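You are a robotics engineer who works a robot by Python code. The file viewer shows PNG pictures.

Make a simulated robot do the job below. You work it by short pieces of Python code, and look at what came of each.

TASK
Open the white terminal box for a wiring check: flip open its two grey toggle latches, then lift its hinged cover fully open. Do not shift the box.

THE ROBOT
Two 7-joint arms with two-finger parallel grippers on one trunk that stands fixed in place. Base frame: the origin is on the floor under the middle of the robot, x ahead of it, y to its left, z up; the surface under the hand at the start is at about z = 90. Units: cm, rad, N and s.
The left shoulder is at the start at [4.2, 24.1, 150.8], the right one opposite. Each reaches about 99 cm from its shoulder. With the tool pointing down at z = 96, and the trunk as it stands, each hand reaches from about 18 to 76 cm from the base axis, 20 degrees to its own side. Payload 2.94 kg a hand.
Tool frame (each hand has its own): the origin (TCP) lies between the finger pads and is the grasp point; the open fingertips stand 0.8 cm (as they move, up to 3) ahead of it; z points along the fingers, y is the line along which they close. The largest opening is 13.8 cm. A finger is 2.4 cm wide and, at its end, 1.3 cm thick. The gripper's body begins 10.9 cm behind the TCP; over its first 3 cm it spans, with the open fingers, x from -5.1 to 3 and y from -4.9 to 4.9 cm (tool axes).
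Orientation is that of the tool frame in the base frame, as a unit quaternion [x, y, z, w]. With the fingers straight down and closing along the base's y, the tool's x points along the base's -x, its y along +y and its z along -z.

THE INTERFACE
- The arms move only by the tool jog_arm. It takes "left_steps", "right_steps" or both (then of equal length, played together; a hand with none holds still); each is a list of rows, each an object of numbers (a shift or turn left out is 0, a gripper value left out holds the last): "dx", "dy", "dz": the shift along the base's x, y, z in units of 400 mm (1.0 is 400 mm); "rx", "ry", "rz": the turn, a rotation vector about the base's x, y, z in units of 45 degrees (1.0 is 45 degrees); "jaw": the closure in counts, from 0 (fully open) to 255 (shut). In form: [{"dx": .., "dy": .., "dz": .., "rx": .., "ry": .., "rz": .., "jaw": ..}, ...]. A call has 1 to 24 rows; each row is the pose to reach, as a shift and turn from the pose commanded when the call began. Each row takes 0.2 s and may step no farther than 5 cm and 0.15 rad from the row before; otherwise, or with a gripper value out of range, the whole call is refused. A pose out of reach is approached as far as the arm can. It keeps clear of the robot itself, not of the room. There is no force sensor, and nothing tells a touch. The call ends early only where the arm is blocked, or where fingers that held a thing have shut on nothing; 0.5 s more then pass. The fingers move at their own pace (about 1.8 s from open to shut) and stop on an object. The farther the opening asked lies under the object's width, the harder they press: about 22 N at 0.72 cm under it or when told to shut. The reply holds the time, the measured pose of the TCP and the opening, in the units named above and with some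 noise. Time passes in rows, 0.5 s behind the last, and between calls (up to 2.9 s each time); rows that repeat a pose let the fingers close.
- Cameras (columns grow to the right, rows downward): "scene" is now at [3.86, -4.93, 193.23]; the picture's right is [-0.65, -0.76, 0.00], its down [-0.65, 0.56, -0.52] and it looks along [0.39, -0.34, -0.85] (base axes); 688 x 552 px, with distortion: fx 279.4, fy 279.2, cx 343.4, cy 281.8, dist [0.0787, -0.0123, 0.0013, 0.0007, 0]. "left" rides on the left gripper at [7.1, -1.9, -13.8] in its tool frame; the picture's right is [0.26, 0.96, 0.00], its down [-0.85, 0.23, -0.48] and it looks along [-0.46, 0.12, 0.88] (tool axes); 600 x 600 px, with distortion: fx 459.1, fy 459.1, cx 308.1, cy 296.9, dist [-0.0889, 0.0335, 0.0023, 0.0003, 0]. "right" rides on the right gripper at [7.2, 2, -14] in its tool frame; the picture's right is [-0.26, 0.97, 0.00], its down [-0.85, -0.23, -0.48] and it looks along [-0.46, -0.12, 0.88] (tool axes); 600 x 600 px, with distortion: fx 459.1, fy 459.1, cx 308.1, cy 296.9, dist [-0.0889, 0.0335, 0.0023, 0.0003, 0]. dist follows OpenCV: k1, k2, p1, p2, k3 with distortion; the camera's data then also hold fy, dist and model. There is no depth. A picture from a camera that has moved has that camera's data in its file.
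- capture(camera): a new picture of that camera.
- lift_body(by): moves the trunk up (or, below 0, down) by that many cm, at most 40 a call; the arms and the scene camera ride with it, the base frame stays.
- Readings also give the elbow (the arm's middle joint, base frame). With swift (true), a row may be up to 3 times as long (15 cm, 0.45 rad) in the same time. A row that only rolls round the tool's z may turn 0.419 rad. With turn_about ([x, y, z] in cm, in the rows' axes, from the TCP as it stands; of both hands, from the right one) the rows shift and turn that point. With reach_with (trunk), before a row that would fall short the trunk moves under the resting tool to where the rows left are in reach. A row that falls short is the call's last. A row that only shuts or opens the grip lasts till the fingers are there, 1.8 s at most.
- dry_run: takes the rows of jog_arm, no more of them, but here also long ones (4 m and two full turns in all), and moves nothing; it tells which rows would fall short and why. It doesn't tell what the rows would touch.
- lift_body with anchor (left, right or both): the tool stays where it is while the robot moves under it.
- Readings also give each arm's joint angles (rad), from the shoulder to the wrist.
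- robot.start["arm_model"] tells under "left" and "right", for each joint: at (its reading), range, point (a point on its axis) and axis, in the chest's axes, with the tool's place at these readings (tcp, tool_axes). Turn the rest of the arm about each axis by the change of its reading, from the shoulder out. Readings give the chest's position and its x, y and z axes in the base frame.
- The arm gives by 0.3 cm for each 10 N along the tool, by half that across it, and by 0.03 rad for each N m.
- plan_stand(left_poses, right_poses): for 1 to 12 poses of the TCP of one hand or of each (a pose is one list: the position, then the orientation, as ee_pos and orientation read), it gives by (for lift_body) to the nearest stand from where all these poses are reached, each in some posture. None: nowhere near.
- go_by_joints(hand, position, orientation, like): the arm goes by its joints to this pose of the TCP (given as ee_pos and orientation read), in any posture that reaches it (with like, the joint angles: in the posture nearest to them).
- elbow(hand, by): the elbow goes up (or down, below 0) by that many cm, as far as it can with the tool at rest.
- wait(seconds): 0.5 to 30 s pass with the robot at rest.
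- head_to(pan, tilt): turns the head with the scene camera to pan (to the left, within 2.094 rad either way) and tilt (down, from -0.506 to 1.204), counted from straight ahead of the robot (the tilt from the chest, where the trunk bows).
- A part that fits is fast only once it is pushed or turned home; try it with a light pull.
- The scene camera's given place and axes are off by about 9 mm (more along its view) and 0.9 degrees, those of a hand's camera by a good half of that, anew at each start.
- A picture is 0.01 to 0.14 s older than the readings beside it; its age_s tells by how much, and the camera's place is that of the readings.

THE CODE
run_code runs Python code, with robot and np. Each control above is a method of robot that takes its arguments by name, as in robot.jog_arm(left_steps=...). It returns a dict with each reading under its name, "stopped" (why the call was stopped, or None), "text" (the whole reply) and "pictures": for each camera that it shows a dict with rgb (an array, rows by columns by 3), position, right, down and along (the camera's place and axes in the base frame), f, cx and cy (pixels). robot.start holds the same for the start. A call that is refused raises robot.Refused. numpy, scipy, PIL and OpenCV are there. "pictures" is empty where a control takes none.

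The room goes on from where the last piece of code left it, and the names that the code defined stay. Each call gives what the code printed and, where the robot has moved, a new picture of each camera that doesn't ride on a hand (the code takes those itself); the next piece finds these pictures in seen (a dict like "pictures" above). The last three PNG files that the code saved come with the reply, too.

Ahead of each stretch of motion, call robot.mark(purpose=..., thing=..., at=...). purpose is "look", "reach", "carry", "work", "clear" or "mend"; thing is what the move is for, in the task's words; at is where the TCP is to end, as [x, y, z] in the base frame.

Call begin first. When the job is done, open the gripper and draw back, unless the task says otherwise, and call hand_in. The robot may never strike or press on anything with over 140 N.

Request:
begin()

```text
The code runs in /workdir/runs/start0.
t: 0.0
left_ee_pos: [50.98, -4.04, 139.26]
left_orientation: [-0.001, 1.0, 0.0, -0.001]
left_grip_width: 13.77
left_joint angles: [1.84, 0.599, -1.396, 1.356, -1.234, 1.597, -2.007]
left_elbow: [39.44, 28.83, 163.08]
right_ee_pos: [47.55, -52.33, 146.45]
right_orientation: [0.0, 1.0, 0.0, 0.0]
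right_grip_width: 13.81
right_joint angles: [2.009, 0.187, 1.702, 1.754, 1.152, 1.723, 1.562]
right_elbow: [38.37, -18.33, 165.44]
trunk travel left (down, up): [-65.3, 8.1]
chest position: [0.11, -0.09, 148.21]
chest axes: [[1.0, 0.0004, -0.0019], [-0.0004, 1.0, 0.0002], [0.0019, -0.0002, 1.0]]
head pan, tilt: [-0.712, 1.023]
at 0 s; pictures: scene
```

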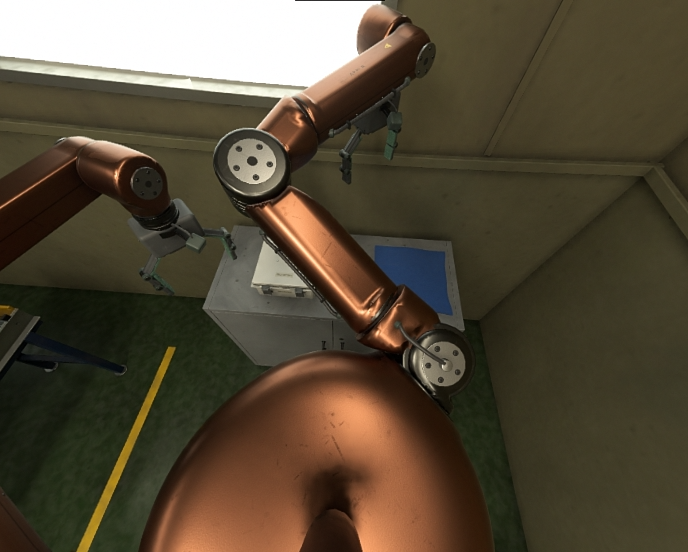

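```python
from PIL import Image
import cv2, json
print(robot.start.keys())
for k,v in robot.start.items():
    if k not in('pictures',): print(k, v)
def cap(c,name=None,scale=1):
    r=robot.capture(camera=c); p=r['pictures'][c]
    im=Image.fromarray(p['rgb'])
    if scale!=1: im=im.resize((int(im.width*scale),int(im.height*scale)),Image.LANCZOS)
    im.save((name or c)+'.png')
    return p
pl=cap('left',scale=1.5);pr=cap('right',scale=1.5);ps=cap('scene',scale=2)
for p in (pl,pr,ps): print({k:v for k,v in p.items() if k!='rgb'})
```

```text
dict_keys(['stopped', 'text', 't', 'left_ee_pos', 'left_orientation', 'left_grip_width', 'left_joint angles', 'left_elbow', 'right_ee_pos', 'right_orientation', 'right_grip_width', 'right_joint angles', 'right_elbow', 'trunk travel left (down, up)', 'chest position', 'chest axes', 'head pan, tilt', 'pictures', 'arm_model'])
stopped None
text t: 0.0
left_ee_pos: [50.98, -4.04, 139.26]
left_orientation: [-0.001, 1.0, 0.0, -0.001]
left_grip_width: 13.77
left_joint angles: [1.84, 0.599, -1.396, 1.356, -1.234, 1.597, -2.007]
left_elbow: [39.44, 28.83, 163.08]
right_ee_pos: [47.55, -52.33, 146.45]
right_orientation: [0.0, 1.0, 0.0, 0.0]
right_grip_width: 13.81
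right_joint angles: [2.009, 0.187, 1.702, 1.754, 1.152, 1.723, 1.562]
right_elbow: [38.37, -18.33, 165.44]
trunk travel left (down, up): [-65.3, 8.1]
chest position: [0.11, -0.09, 148.21]
chest axes: [[1.0, 0.0004, -0.0019], [-0.0004, 1.0, 0.0002], [0.0019, -0.0002, 1.0]]
head pan, tilt: [-0.712, 1.023]
t 0.0
left_ee_pos [50.98, -4.04, 139.26]
left_orientation [-0.001, 1.0, 0.0, -0.001]
left_grip_width 13.77
left_joint angles [1.84, 0.599, -1.396, 1.356, -1.234, 1.597, -2.007]
left_elbow [39.44, 28.83, 163.08]
right_ee_pos [47.55, -52.33, 146.45]
right_orientation [0.0, 1.0, 0.0, 0.0]
right_grip_width 13.81
right_joint angles [2.009, 0.187, 1.702, 1.754, 1.152, 1.723, 1.562]
right_elbow [38.37, -18.33, 165.44]
trunk travel left (down, up) [-65.3, 8.1]
chest position [0.11, -0.09, 148.21]
chest axes [[1.0, 0.0004, -0.0019], [-0.0004, 1.0, 0.0002], [0.0019, -0.0002, 1.0]]
head pan, tilt [-0.712, 1.023]
arm_model {'left': {'at': [1.83923, 0.59847, -1.39557, 1.35542, -1.23482, 1.59645, -2.00748], 'range': [[-1.15192, 2.96706], [-0.40143, 2.56563], [-2.56563, 2.56563], [0.03491, 2.51327], [-2.86234, 2.86234], [-2.00713, 2.00713], [-3.00197, 3.00197]], 'point': [[1.95, 17.52, 0.01], [4.06, 24.1, 2.65], [14.41, 26.41, 6.35], [39.29, 28.73, 14.84], [46.68, 20.02, 16.19], [50.73, -4.03, 16.83], [50.74, -4.03, 11.33]], 'axis': [[0.0001, -0.9554, -0.2954], [-0.2655, -0.2848, 0.9211], [-0.9215, -0.2061, -0.3293], [0.3109, 0.1173, -0.9432], [-0.4246, 0.905, -0.0274], [0.9053, 0.4248, 0.0016], [-0.0022, 0.0009, 1.0]], 'slides': [False, False, False, False, False, False, False], 'tcp': [50.79, -4.05, -8.87], 'tool_axes': [[-1.0, -0.002, -0.0022], [-0.002, 1.0, -0.0009], [0.0022, -0.0009, -1.0]]}, 'right': {'at': [2.00852, 0.18605, 1.70257, 1.75353, 1.15262, 1.72299, 1.56242], 'range':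 [[-1.15192, 2.96706], [-0.40143, 2.56563], [-2.56563, 2.56563], [0.03491, 2.51327], [-2.86234, 2.86234], [-2.00713, 2.00713], [-3.00197, 3.00197]], 'point': [[1.95, -17.47, 0.02], [3.93, -23.94, 2.99], [14.03, -21.32, 7.14], [38.11, -18.26, 17.51], [40.92, -29.01, 20.48], [47.27, -52.29, 24.08], [47.28, -52.3, 18.58]], 'axis': [[-0.0001, -0.9553, 0.2957], [0.4242, -0.2678, -0.8651], [0.8997, 0.2332, 0.369], [0.407, -0.1427, -0.9022], [-0.0083, -0.9883, 0.1526], [1.0, -0.008, 0.0022], [0.0022, -0.0009, -1.0]], 'slides': [False, False, False, False, False, False, False], 'tcp': [47.33, -52.32, -1.62], 'tool_axes': [[-1.0, -0.0003, -0.0022], [-0.0003, 1.0, -0.0009], [0.0022, -0.0009, -1.0]]}}
{'position': array([ 43.83,  -6.05, 152.99]), 'right': array([-2.646e-01,  9.643e-01,  5.000e-04]), 'down': array([0.8489, 0.2326, 0.4745]), 'along': array([ 0.4575,  0.126 , -0.8802]), 'f': 459.1, 'cx': 308.1, 'cy': 296.9, 'fy': 459.1, 'dist': array([-0.0889,  0.0335,  0.0023,  0.0003,  0.    ]), 'model': 'radial', 'age_s': 0.02}
{'position': array([ 40.15, -50.37, 160.16]), 'right': array([ 2.609e-01,  9.653e-01, -2.000e-04]), 'down': array([ 0.8489, -0.2293,  0.4764]), 'along': array([ 0.4598, -0.1244, -0.8793]), 'f': 459.1, 'cx': 308.1, 'cy': 296.9, 'fy': 459.1, 'dist': array([-0.0889,  0.0335,  0.0023,  0.0003,  0.    ]), 'model': 'radial', 'age_s': 0.016}
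{'position': array([  3.86,  -4.93, 193.23]), 'right': array([-6.535e-01, -7.570e-01,  1.000e-04]), 'down': array([-0.646 ,  0.5576, -0.5213]), 'along': array([ 0.3946, -0.3407, -0.8534]), 'f': 279.4, 'cx': 343.4, 'cy': 281.8, 'fy': 279.2, 'dist': array([ 0.0787, -0.0123,  0.0013,  0.0007,  0.    ]), 'model': 'radial', 'age_s': 0.016}
at 0 s; pictures: left.png, right.png, scene.png
```

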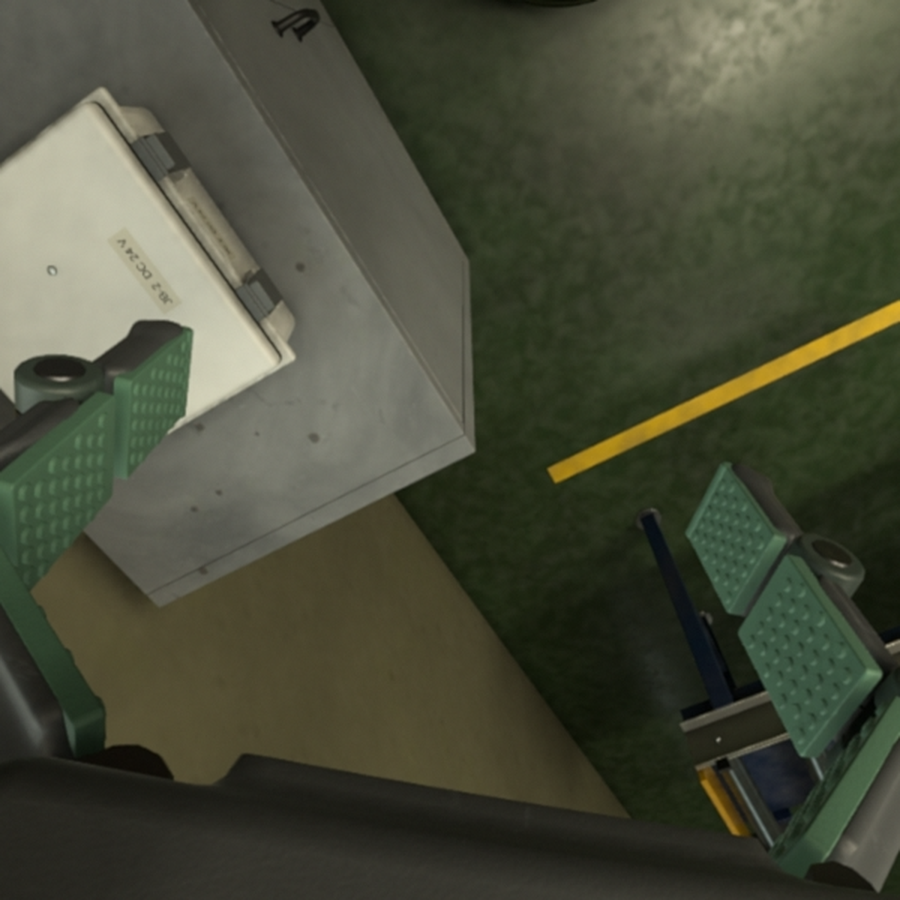

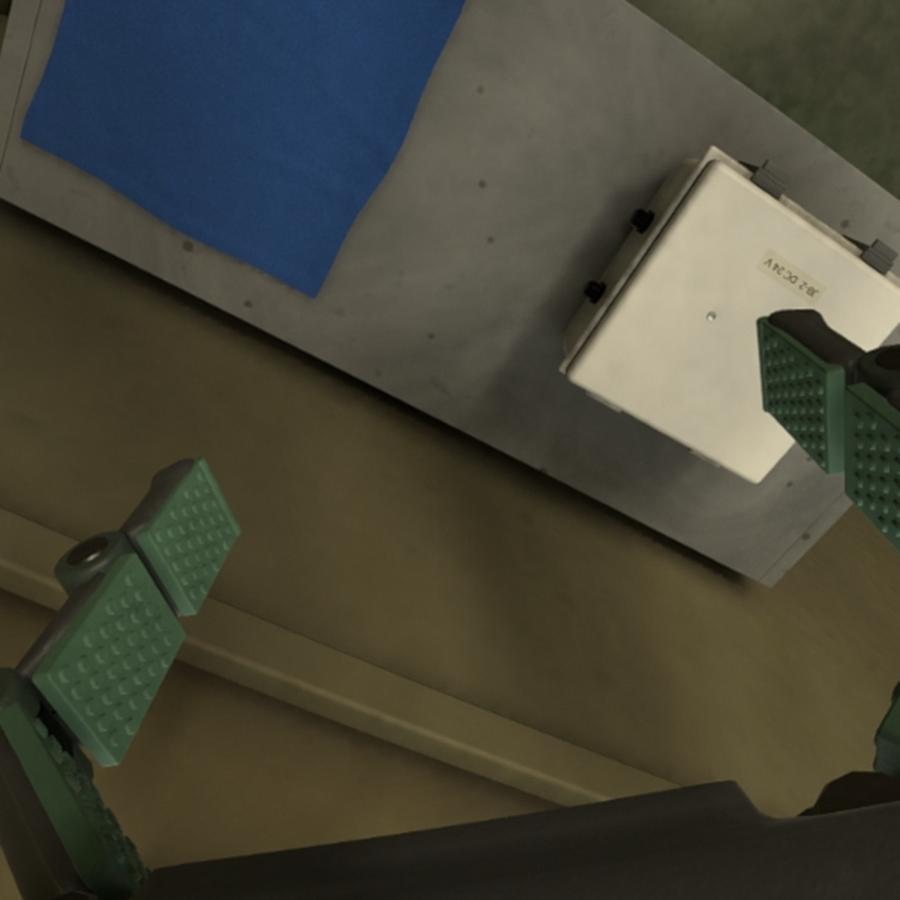

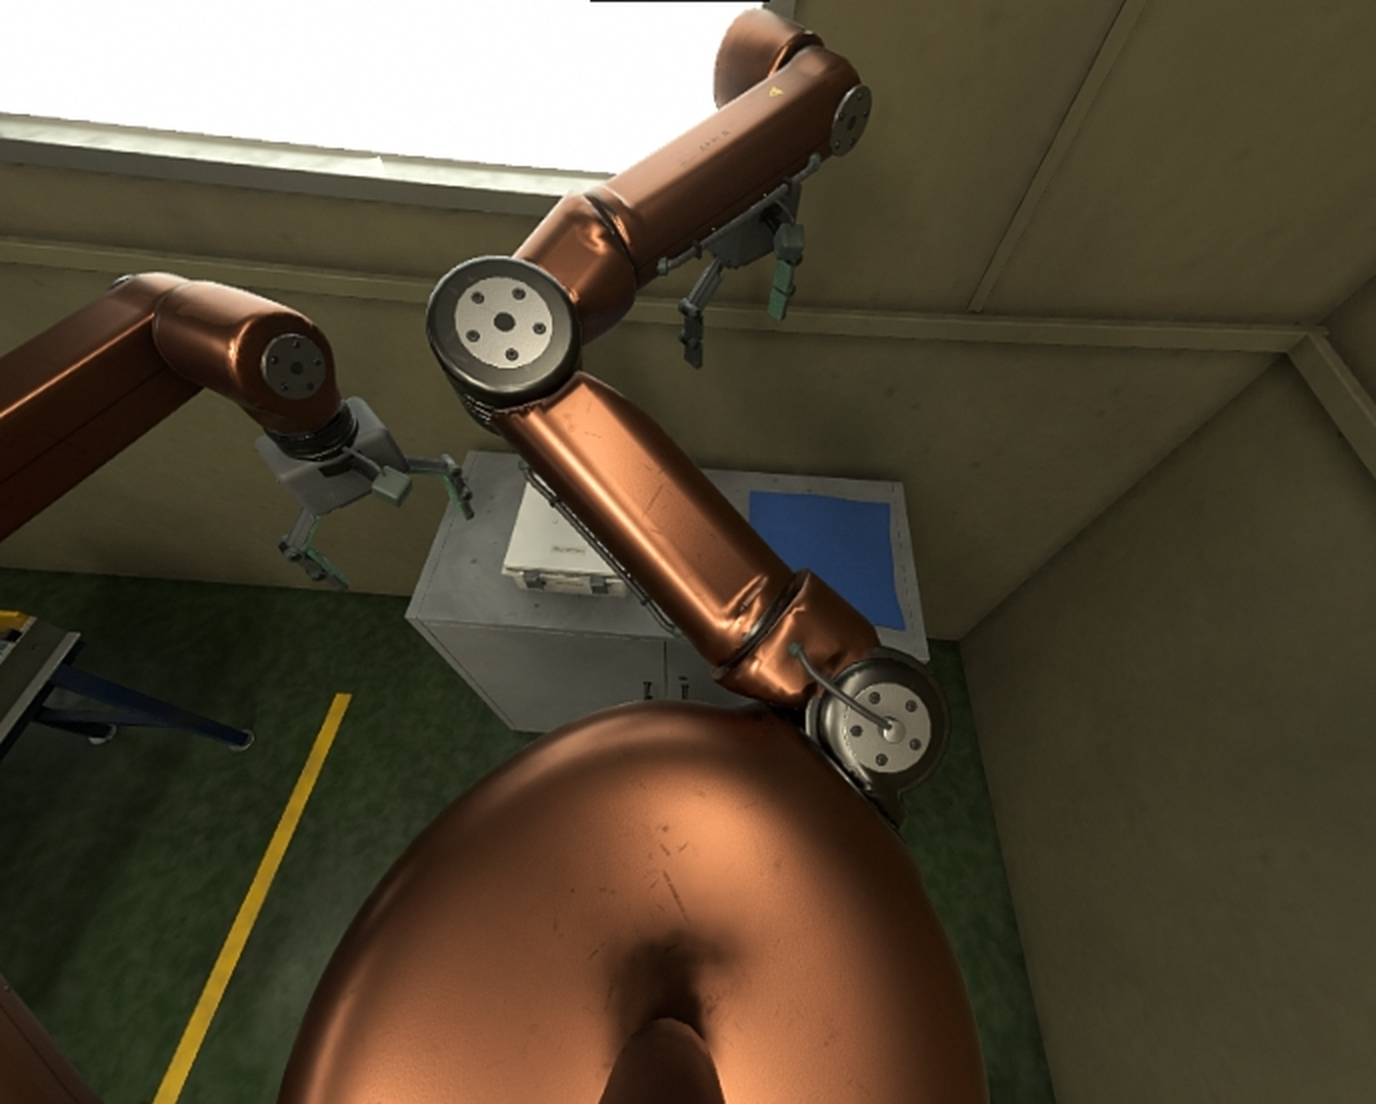

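```python
def K(p): return np.array([[p['f'],0,p['cx']],[0,p.get('fy',p['f']),p['cy']],[0,0,1.]])
def Rc(p): return np.array([p['right'],p['down'],p['along']]).T
def ray(p,uv):
    n=cv2.undistortPoints(np.array([[uv]],float),K(p),np.array(p['dist'],float))[0,0]
    d=Rc(p)@np.array([n[0],n[1],1.]); return np.array(p['position'],float),d/np.linalg.norm(d)
def onz(p,uv,z):
    o,d=ray(p,uv); return o+d*(z-o[2])/d[2]
def tri(*obs):
    A=np.zeros((3,3));b=np.zeros(3);rs=[]
    for p,uv in obs:
        o,d=ray(p,uv);M=np.eye(3)-np.outer(d,d);A+=M;b+=M@o;rs.append((o,d,M))
    X=np.linalg.solve(A,b)
    return X,[round(float(np.linalg.norm(M@(X-o))),2) for o,d,M in rs]
def proj(p,X):
    X=np.atleast_2d(np.array(X,float)); Xc=(X-p['position'])@Rc(p)
    uv,_=cv2.projectPoints(Xc,np.zeros(3),np.zeros(3),K(p),np.array(p['dist'],float)); return uv[:,0]
from PIL import ImageDraw
def crop(p,box,s,name,gain=1.0,pts=None,grid=20,lines=None):
    x0,y0,x1,y1=box
    a=np.clip(p['rgb'].astype(float)*gain,0,255).astype(np.uint8)
    im=Image.fromarray(a).crop(box).resize(((x1-x0)*s,(y1-y0)*s),Image.BICUBIC)
    d=ImageDraw.Draw(im)
    f=lambda u,v:((u-x0+.5)*s,(v-y0+.5)*s)
    if grid:
        for u in range((x0//grid+1)*grid,x1,grid):
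            x=f(u,0)[0]; d.line([(x,0),(x,8)],fill=(255,255,0)); d.text((x+2,8),str(u),fill=(255,255,0))
        for v in range((y0//grid+1)*grid,y1,grid):
            y=f(0,v)[1]; d.line([(0,y),(8,y)],fill=(255,255,0)); d.text((10,y-4),str(v),fill=(255,255,0))
    if pts is not None:
        for u,v in pts:
            x,y=f(u,v); d.ellipse([x-2,y-2,x+2,y+2],outline=(255,0,0))
    if lines is not None:
        for L in lines:
            d.line([f(u,v) for u,v in L],fill=(255,0,0))
    im.save(name+'.png')
pl0,pr0,ps0=pl,pr,ps
crop(pl0,(40,40,220,260),5,'a',1.3)
crop(pr0,(360,80,600,340),4,'b',1.3)
crop(ps0,(235,220,345,315),9,'c',1.3,grid=10)
```

```text
at 0 s; pictures: a.png, b.png, c.png
```

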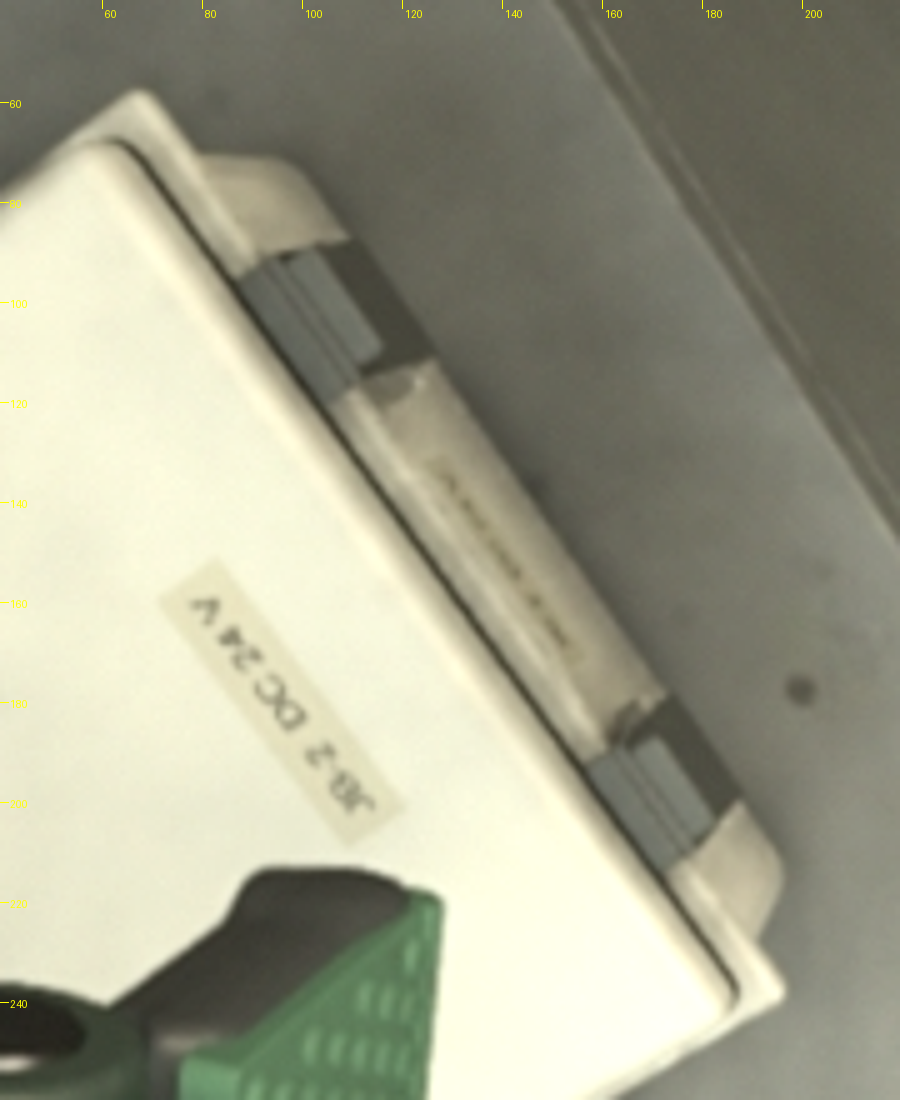

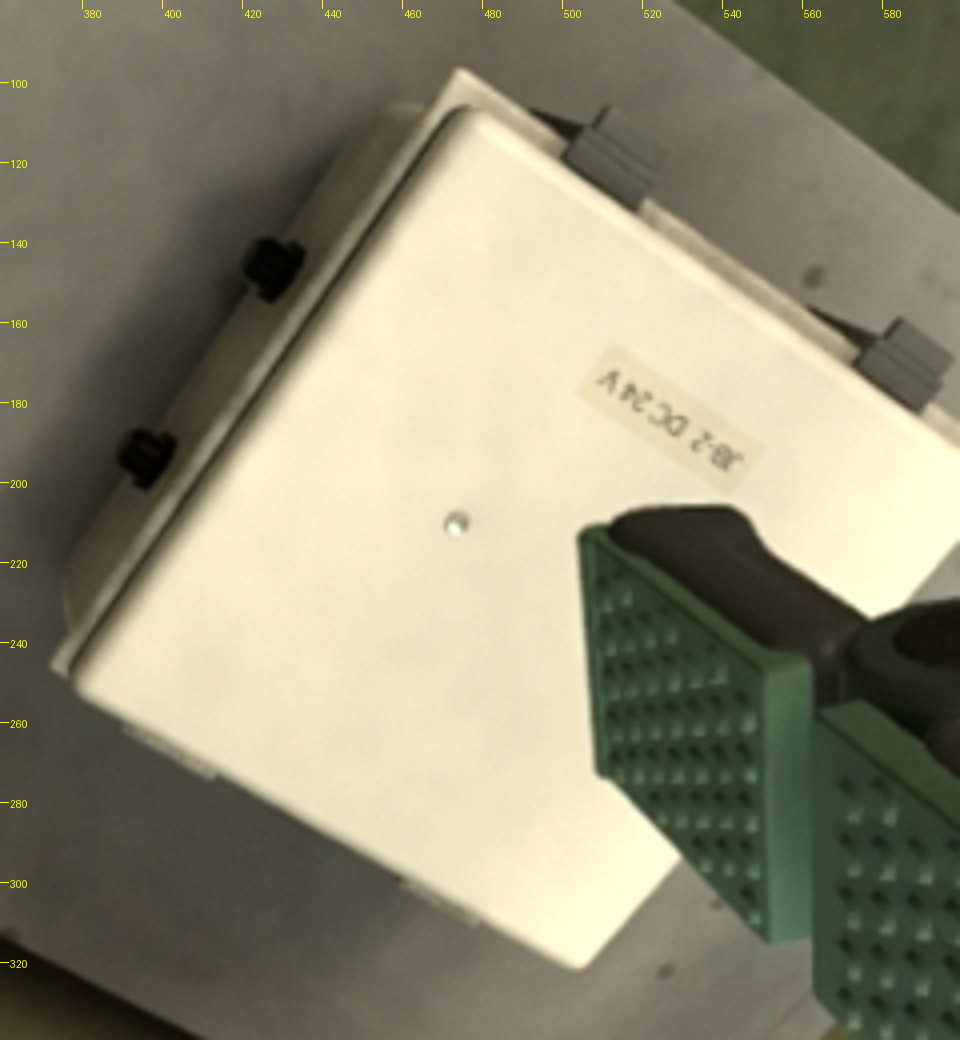

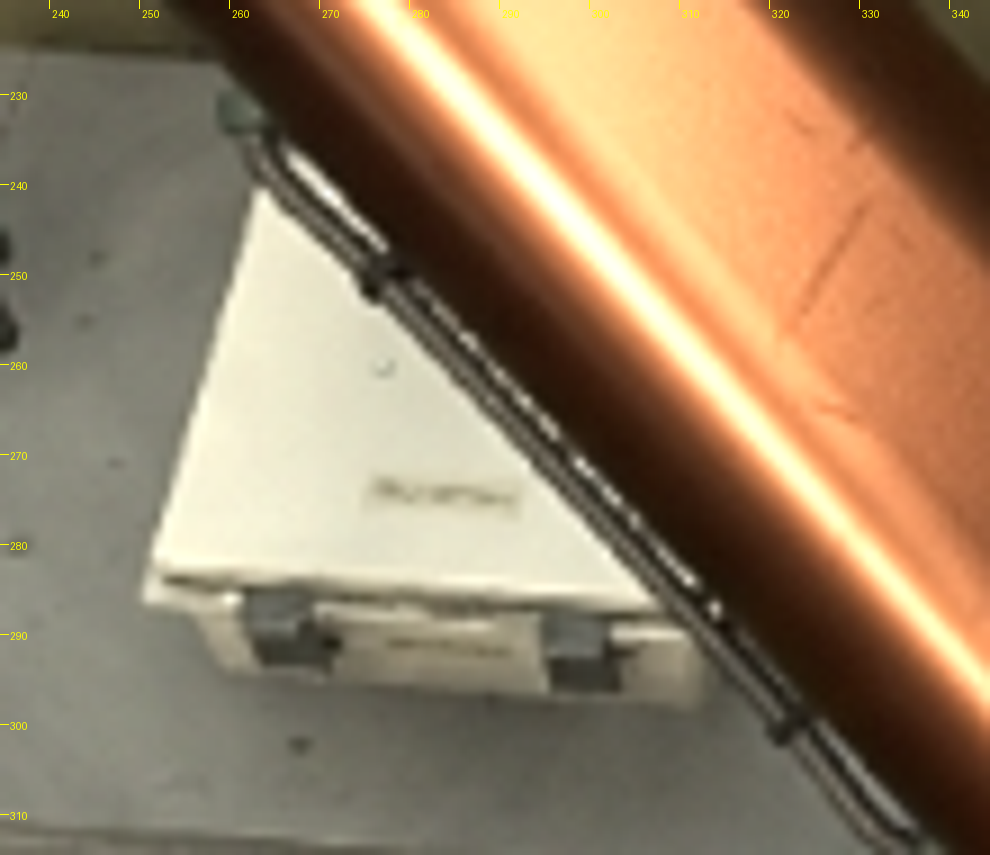

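```python
np.set_printoptions(precision=2,suppress=True)
A=lambda x,y:(40+x/5-.5,40+y/5-.5)
B=lambda x,y:(360+x/4-.5,80+y/4-.5)
C=lambda x,y:(235+x/9-.5,220+y/9-.5)
F={}
F['flangeFR']=tri((pl0,A(141,88)),(pr0,B(460,66)))
F['flangeFL']=tri((pl0,A(787,995)),(ps0,C(143,603)))
F['dot']=tri((pl0,(52/1.5,270/1.5)),(pr0,B(456,523)),(ps0,C(384,367)))
F['dot2']=tri((pl0,(52/1.5,270/1.5)),(pr0,B(456,523)))
F['spot']=tri((pl0,A(801,690)),(pr0,B(813,276)),(ps0,C(299,744)))
F['spot2']=tri((pl0,A(801,690)),(pr0,B(813,276)))
F['labA']=tri((pl0,A(214,557)),(pr0,B(612,344)))
F['labB']=tri((pl0,A(157,599)),(pr0,B(576,397)))
F['labC']=tri((pl0,A(406,810)),(pr0,B(765,444)))
F['latR_inR']=tri((pl0,A(240,278)),(pr0,B(563,158)))
F['latR_inL']=tri((pl0,A(330,405)),(pr0,B(635,208)))
F['latR_outR']=tri((pl0,A(312,252)),(pr0,B(611,105)))
F['latR_outL']=tri((pl0,A(384,347)),(pr0,B(668,147)))
F['latL_inR']=tri((pl0,A(587,765)),(pr0,B(858,368)))
F['latL_inL']=tri((pl0,A(664,873)),(pr0,B(921,411)))
F['latL_outR']=tri((pl0,A(655,735)),(pr0,B(901,318)))
F['latL_outL']=tri((pl0,A(716,820)),(pr0,B(955,358)))
for k,v in F.items(): print(k,v)
zf=F['flangeFR'][0][2]
print('FL',onz(pl0,A(787,995),zf),'BR',onz(pr0,B(50,665),zf))
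zt=F['dot2'][0][2]
print('top BL',onz(pr0,B(580,970),zt),'top BR',onz(pr0,B(76,690),zt))
for uv in [(474,452),(160,605)]: print('table',onz(pl0,np.array(uv)/1.5,90))
for uv in [(772,587),(0,197),(625,0),(899,200)]: print('table',onz(pr0,np.array(uv)/1.5,90))
print('bottom', onz(pl0,A(290,160),90),onz(pl0,A(783,870),90))
```

```text
flangeFR (array([ 50.16, -31.3 ,  98.6 ]), [0.22, 0.22])
flangeFL (array([ 64.43, -13.07, 106.13]), [0.09, 0.09])
dot (array([ 65.33, -31.17, 103.32]), [2.23, 3.58, 5.56])
dot2 (array([ 64.32, -33.65, 100.64]), [0.11, 0.11])
spot (array([ 62.35, -16.26,  91.55]), [0.36, 0.89, 1.17])
spot2 (array([ 62.12, -16.35,  90.43]), [0.18, 0.18])
labA (array([ 59.4 , -28.09, 100.96]), [0.12, 0.12])
labB (array([ 60.79, -29.38, 100.9 ]), [0.03, 0.03])
labC (array([ 64.12, -23.23, 101.  ]), [0.22, 0.22])
latR_inR (array([ 53.54, -28.59,  99.32]), [0.14, 0.14])
latR_inL (array([ 55.74, -26.39,  99.27]), [0.19, 0.19])
latR_outR (array([ 52.42, -26.99,  99.44]), [0.3, 0.3])
latR_outL (array([ 54.11, -25.26,  99.39]), [0.25, 0.25])
latL_inR (array([ 62.54, -19.49,  99.81]), [0.06, 0.06])
latL_inL (array([ 64.67, -17.32,  99.8 ]), [0.14, 0.14])
latL_outR (array([ 61.31, -18.  ,  99.78]), [0.17, 0.17])
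latL_outL (array([ 63.01, -16.26,  99.93]), [0.11, 0.11])
FL [ 67.71 -14.09  98.6 ] BR [ 66.64 -47.99  98.6 ]
top BL [ 83.4  -30.68 100.64] top BR [ 66.92 -47.37 100.64]
table [77.    4.37 90.  ]
table [107.45 -26.61  90.  ]
table [108.26 -26.04  90.  ]
table [ 37.13 -97.78  90.  ]
table [ 37.3  -34.72  90.  ]
table [ 61.1  -10.56  90.  ]
bottom [ 52.21 -31.46  90.  ] [ 67.72 -16.09  90.  ]
at 0 s; pictures: none, as the robot has not moved
```

```python
from scipy.spatial.transform import Rotation as Ro, Slerp
Z=np.array([0,0,1.])
yaw=np.radians(45.0)
U=np.array([np.cos(yaw),np.sin(yaw),0]); N=np.array([-np.sin(yaw),np.cos(yaw),0])
O=np.array([58.9,-22.7,0])
def W(u,n,z): return O+u*U+n*N+z*Z
def Bx(X): X=np.array(X)-O; return np.array([X@U,X@N,X[2]])
def Rtilt(t):
    t=np.radians(t); z=-np.cos(t)*Z-np.sin(t)*N; x=np.cos(t)*N-np.sin(t)*Z
    return Ro.from_matrix(np.array([x,np.cross(z,x),z]).T)
cmd={h:[np.array(robot.start[h+'_ee_pos'],float),Ro.from_quat(robot.start[h+'_orientation']),0] for h in('left','right')}
def rows_of(h,poses):
    p0,R0,_=cmd[h]; rows=[]
    for p,R,j in poses:
        d=(p-p0)/40; r=(R*R0.inv()).as_rotvec()/(np.pi/4)
        row=dict(dx=d[0],dy=d[1],dz=d[2],rx=r[0],ry=r[1],rz=r[2])
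        if j is not None: row['jaw']=int(round(j))
        rows.append({k:(float(v) if k!='jaw' else v) for k,v in row.items()})
    return rows
def seg(a,b,n,ease=True,via=None):
    out=[];sl=Slerp([0,1],Ro.concatenate([a[1],b[1]]))
    for i in range(1,n+1):
        s=i/n
        if ease: s=s*s*(3-2*s)
        p=a[0]+(b[0]-a[0])*s if via is None else (1-s)**2*a[0]+2*s*(1-s)*via+s*s*b[0]
        out.append((p,sl(s),b[2]))
    return out
def go(left=None,right=None,dry=False,**kw):
    a={}
    if left: a['left_steps']=rows_of('left',left)
    if right: a['right_steps']=rows_of('right',right)
    if dry:
        r=robot.dry_run(**a,**kw); print(r['text']); return r
    r=robot.jog_arm(**a,**kw)
    for h,P in(('left',left),('right',right)):
        if P:
            cmd[h]=[np.array(P[-1][0]),P[-1][1],P[-1][2] if P[-1][2] is not None else cmd[h][2]]
            e=(Ro.from_quat(r[h+'_orientation'])*P[-1][1].inv()).as_rotvec()
            print(h,'box',Bx(r[h+'_ee_pos']),'err',Bx(r[h+'_ee_pos'])-Bx(P[-1][0]),'rot err',np.round(e*1000),'w',r[h+'_grip_width'],'q',r[h+'_joint angles'],'elb',r[h+'_elbow'])
    print('stopped',r['stopped'],'t',r['t'],'chest',r['chest position'])
    global last; last=r
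    return r
for k,v in F.items(): print(k,Bx(v[0]))
R45=Rtilt(45)
tgt=(W(-6.4,0.5,98.5)-11*R45.apply([0,0,1]),R45,130)
print(tgt[0])
P=seg(cmd['left'],tgt,14)
go(left=P,dry=True)
```

```text
flangeFR [-12.26   0.1   98.6 ]
flangeFL [ 10.72   2.9  106.13]
dot [ -1.44 -10.53 103.32]
dot2 [ -3.91 -11.57 100.64]
spot [ 6.99  2.11 91.55]
spot2 [ 6.77  2.21 90.43]
labA [ -3.46  -4.17 100.96]
labB [ -3.38  -6.06 100.9 ]
labC [  3.32  -4.06 101.  ]
latR_inR [-7.95 -0.37 99.32]
latR_inL [-4.85 -0.38 99.27]
latR_outR [-7.61  1.55 99.44]
latR_outL [-5.2   1.58 99.39]
latL_inR [ 4.85 -0.3  99.81]
latL_inL [ 7.88 -0.27 99.8 ]
latL_outR [ 5.03  1.62 99.78]
latL_outL [ 7.46  1.65 99.93]
[ 48.52 -21.37 106.28]
every row is in reach
at 0 s; pictures: scene
```

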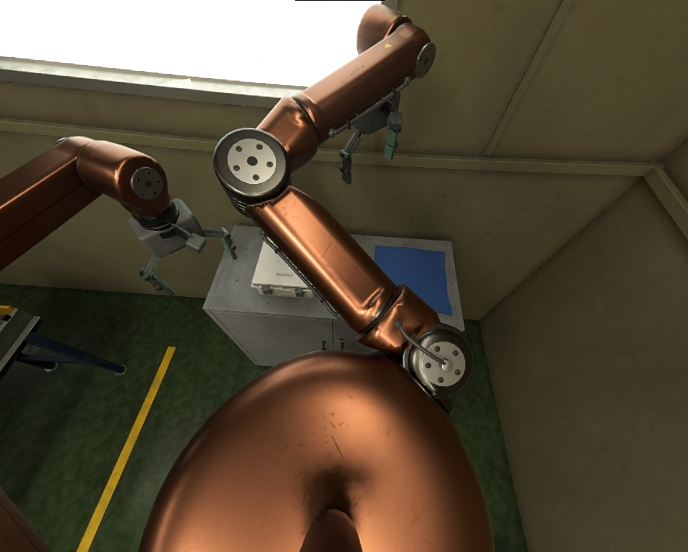

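```python
robot.mark(purpose='reach',thing='right grey toggle latch',at=[float(x) for x in tgt[0]])
go(left=P)
pl1=cap('left',scale=2)
pr1=cap('right',scale=1.5)
```

```text
left box [ -6.53   8.17 106.18] err [-0.13 -0.1  -0.1 ] rot err [-3.  3.  0.] w 6.81 q [1.433, 0.234, -1.695, 1.62, -2.625, 0.838, -1.719] elb [40.83, 20.6, 143.22]
stopped None t 3.3 chest [0.1, -0.1, 148.21]
at 3 s; pictures: scene, left.png, right.png
```

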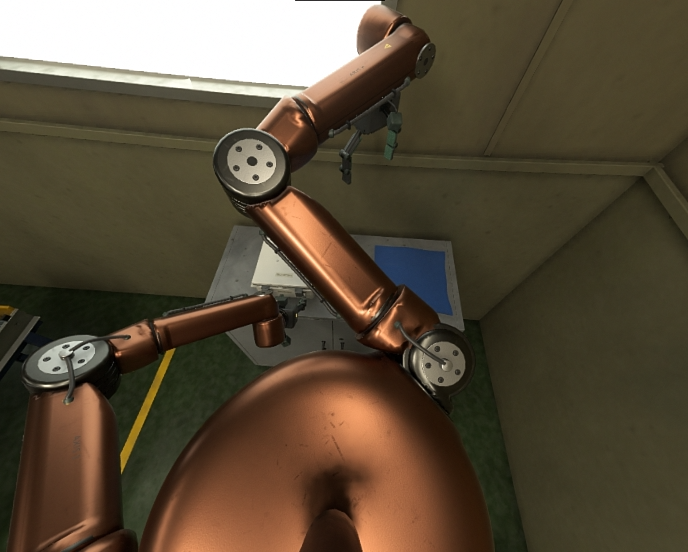

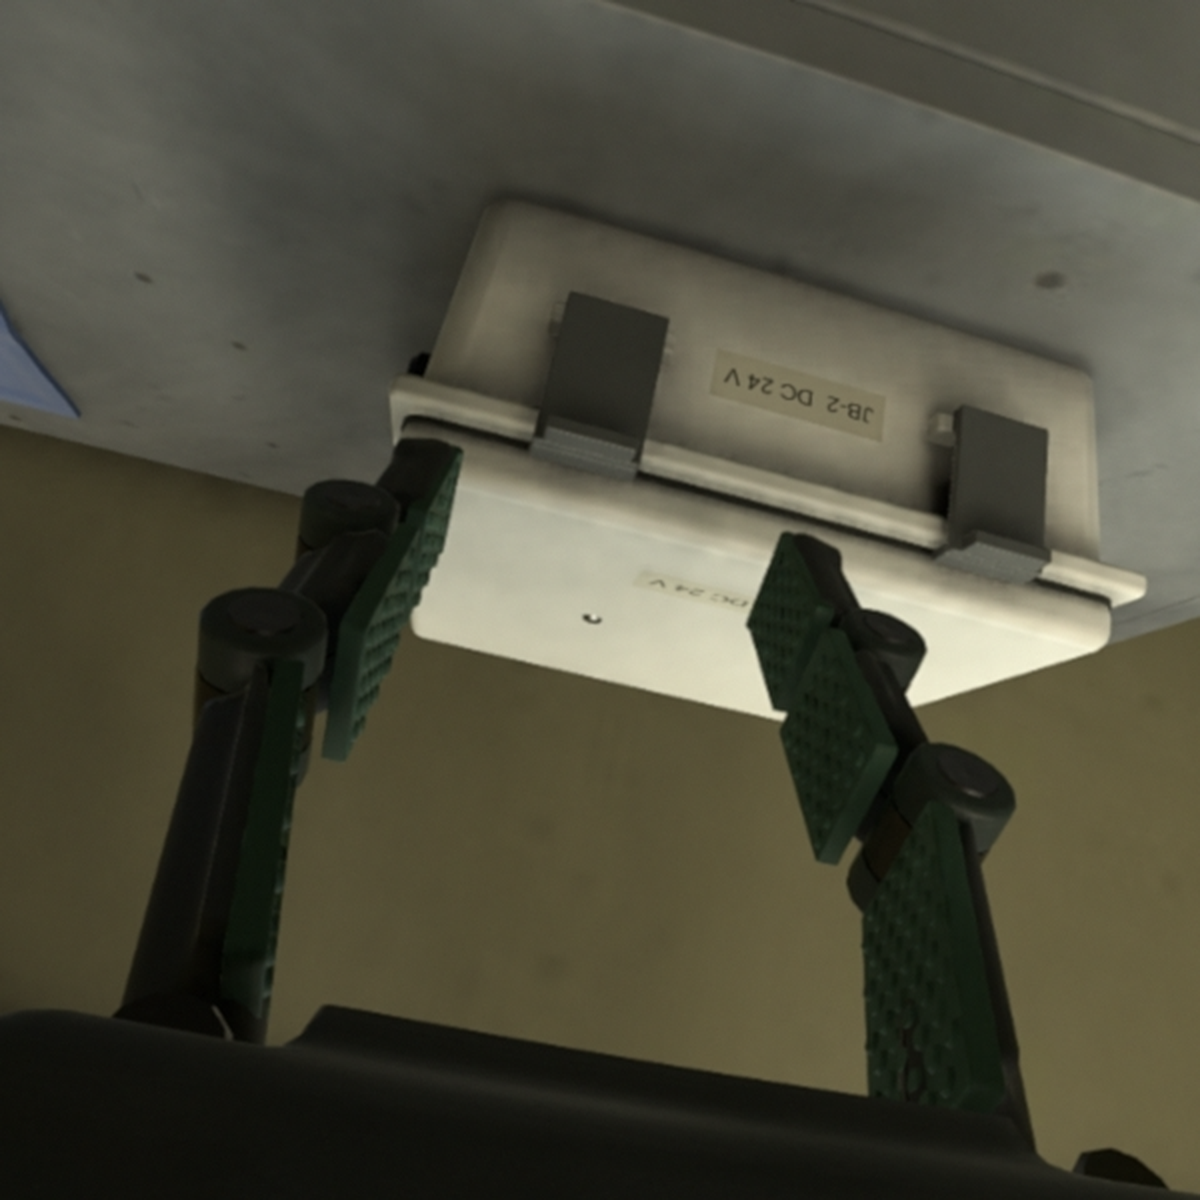

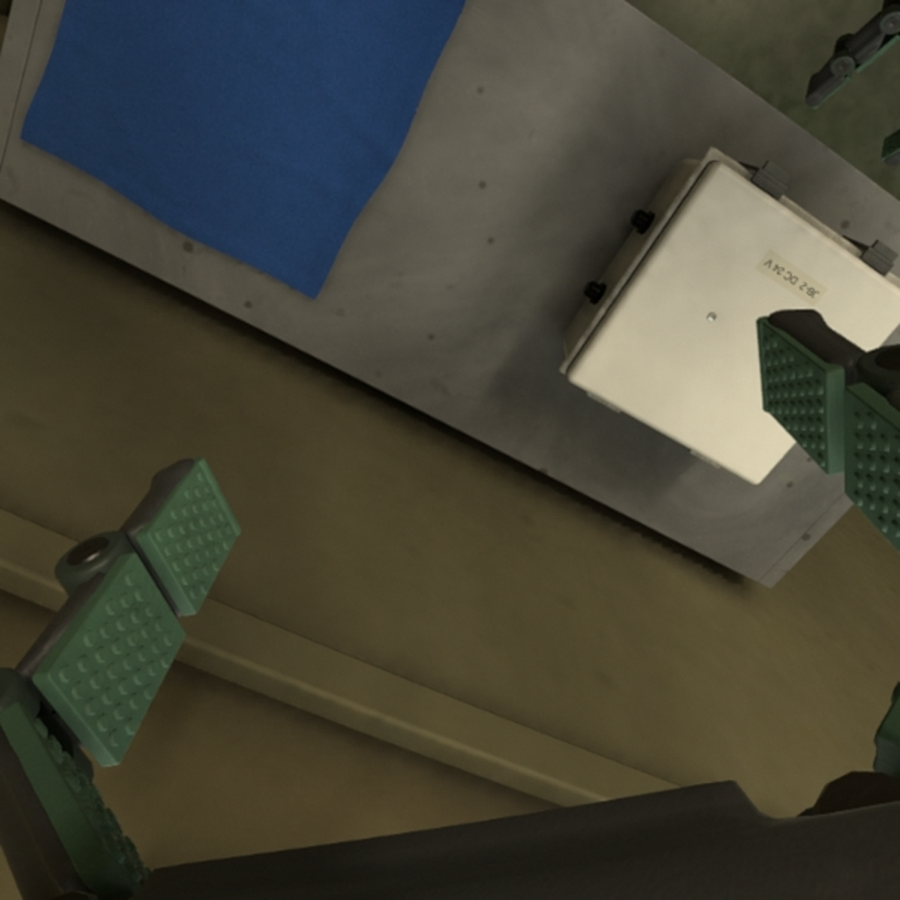

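```python
def capavg(c,n=6):
    ps=[robot.capture(camera=c)['pictures'][c] for i in range(n)]
    p=dict(ps[0]); p['rgb']=np.mean([q['rgb'].astype(float) for q in ps],0)
    for k in('position','right','down','along'): p[k]=np.mean([q[k] for q in ps],0)
    return p
pl1=capavg('left')
print(Bx(pl1['position']))
crop(pl1,(180,120,360,260),6,'a',2.0,grid=10)
crop(pl1,(440,180,590,340),6,'b',2.0,grid=10)
```

```text
[ -8.35  22.99 110.83]
at 3 s; pictures: a.png, b.png
```

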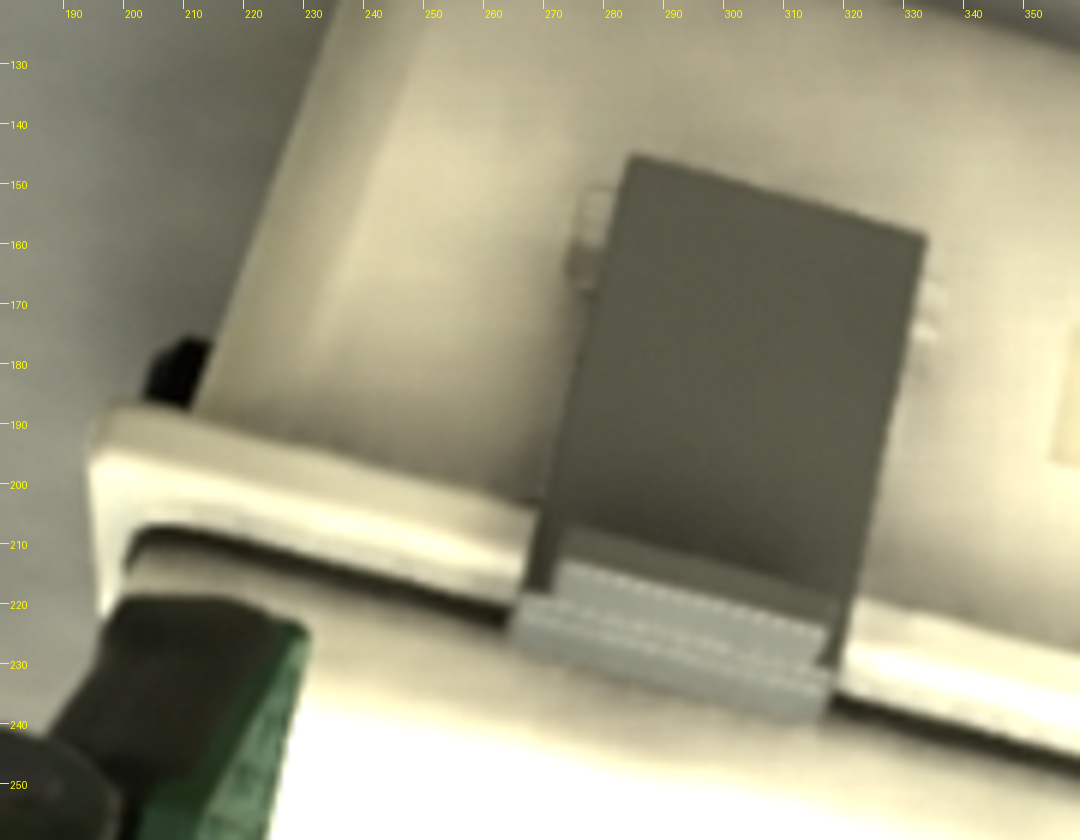

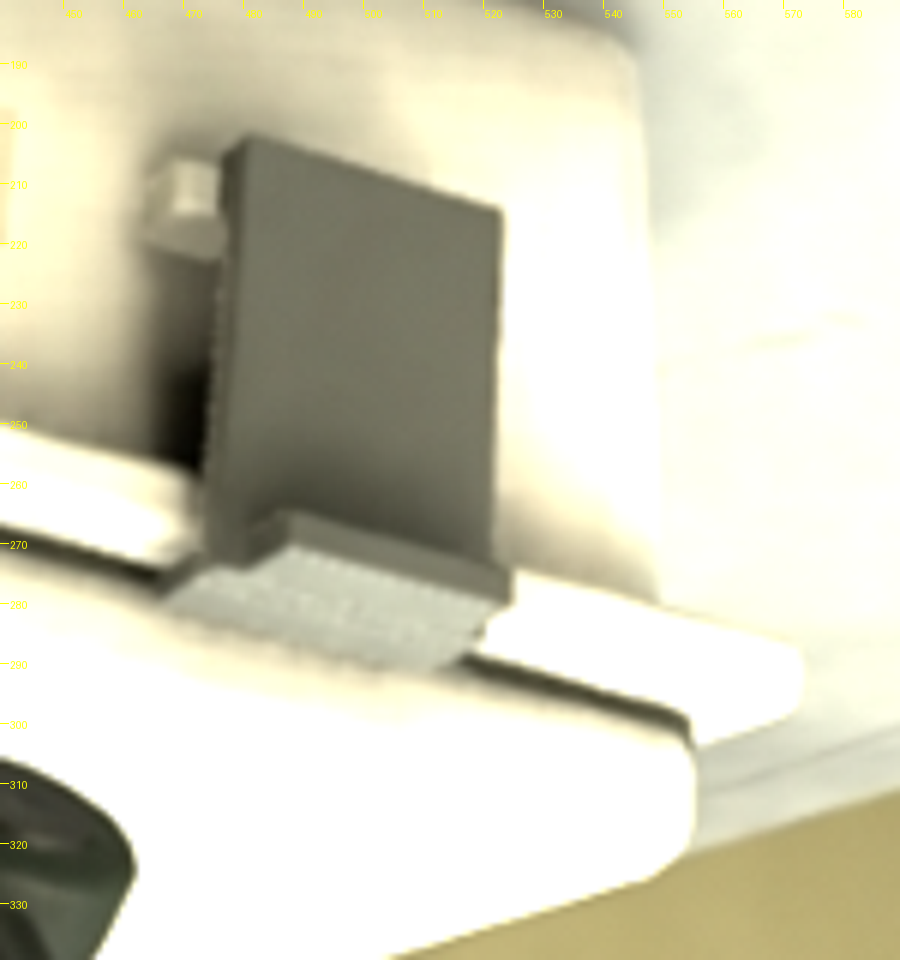

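```python
def mosaic(items,name,s=8,half=30,cols=2):
    ims=[]
    for p,(u,v),g in items:
        crop(p,(u-half,v-half,u+half,v+half),s,'/tmp/t',g,grid=10); ims.append(Image.open('/tmp/t.png').copy())
    w=2*half*s; M=Image.new('RGB',(w*cols,w*((len(ims)+cols-1)//cols)))
    for i,im in enumerate(ims): M.paste(im,((i%cols)*w,(i//cols)*w))
    M.save(name+'.png')
mosaic([(pl0,(120,250),1.5),(pl0,(480,335),1.5),(pl1,(220,250),3.5),(pl1,(390,290),3.5),(pr0,(140,330),2),(pr0,(515,243),2.5)],'a',s=5,half=40,cols=2)
crop(pl0,(70,70,140,135),14,'b',1.6,grid=10)
crop(pl0,(145,165,215,250),12,'c',1.6,grid=10)
```

```text
at 3 s; pictures: a.png, b.png, c.png
```

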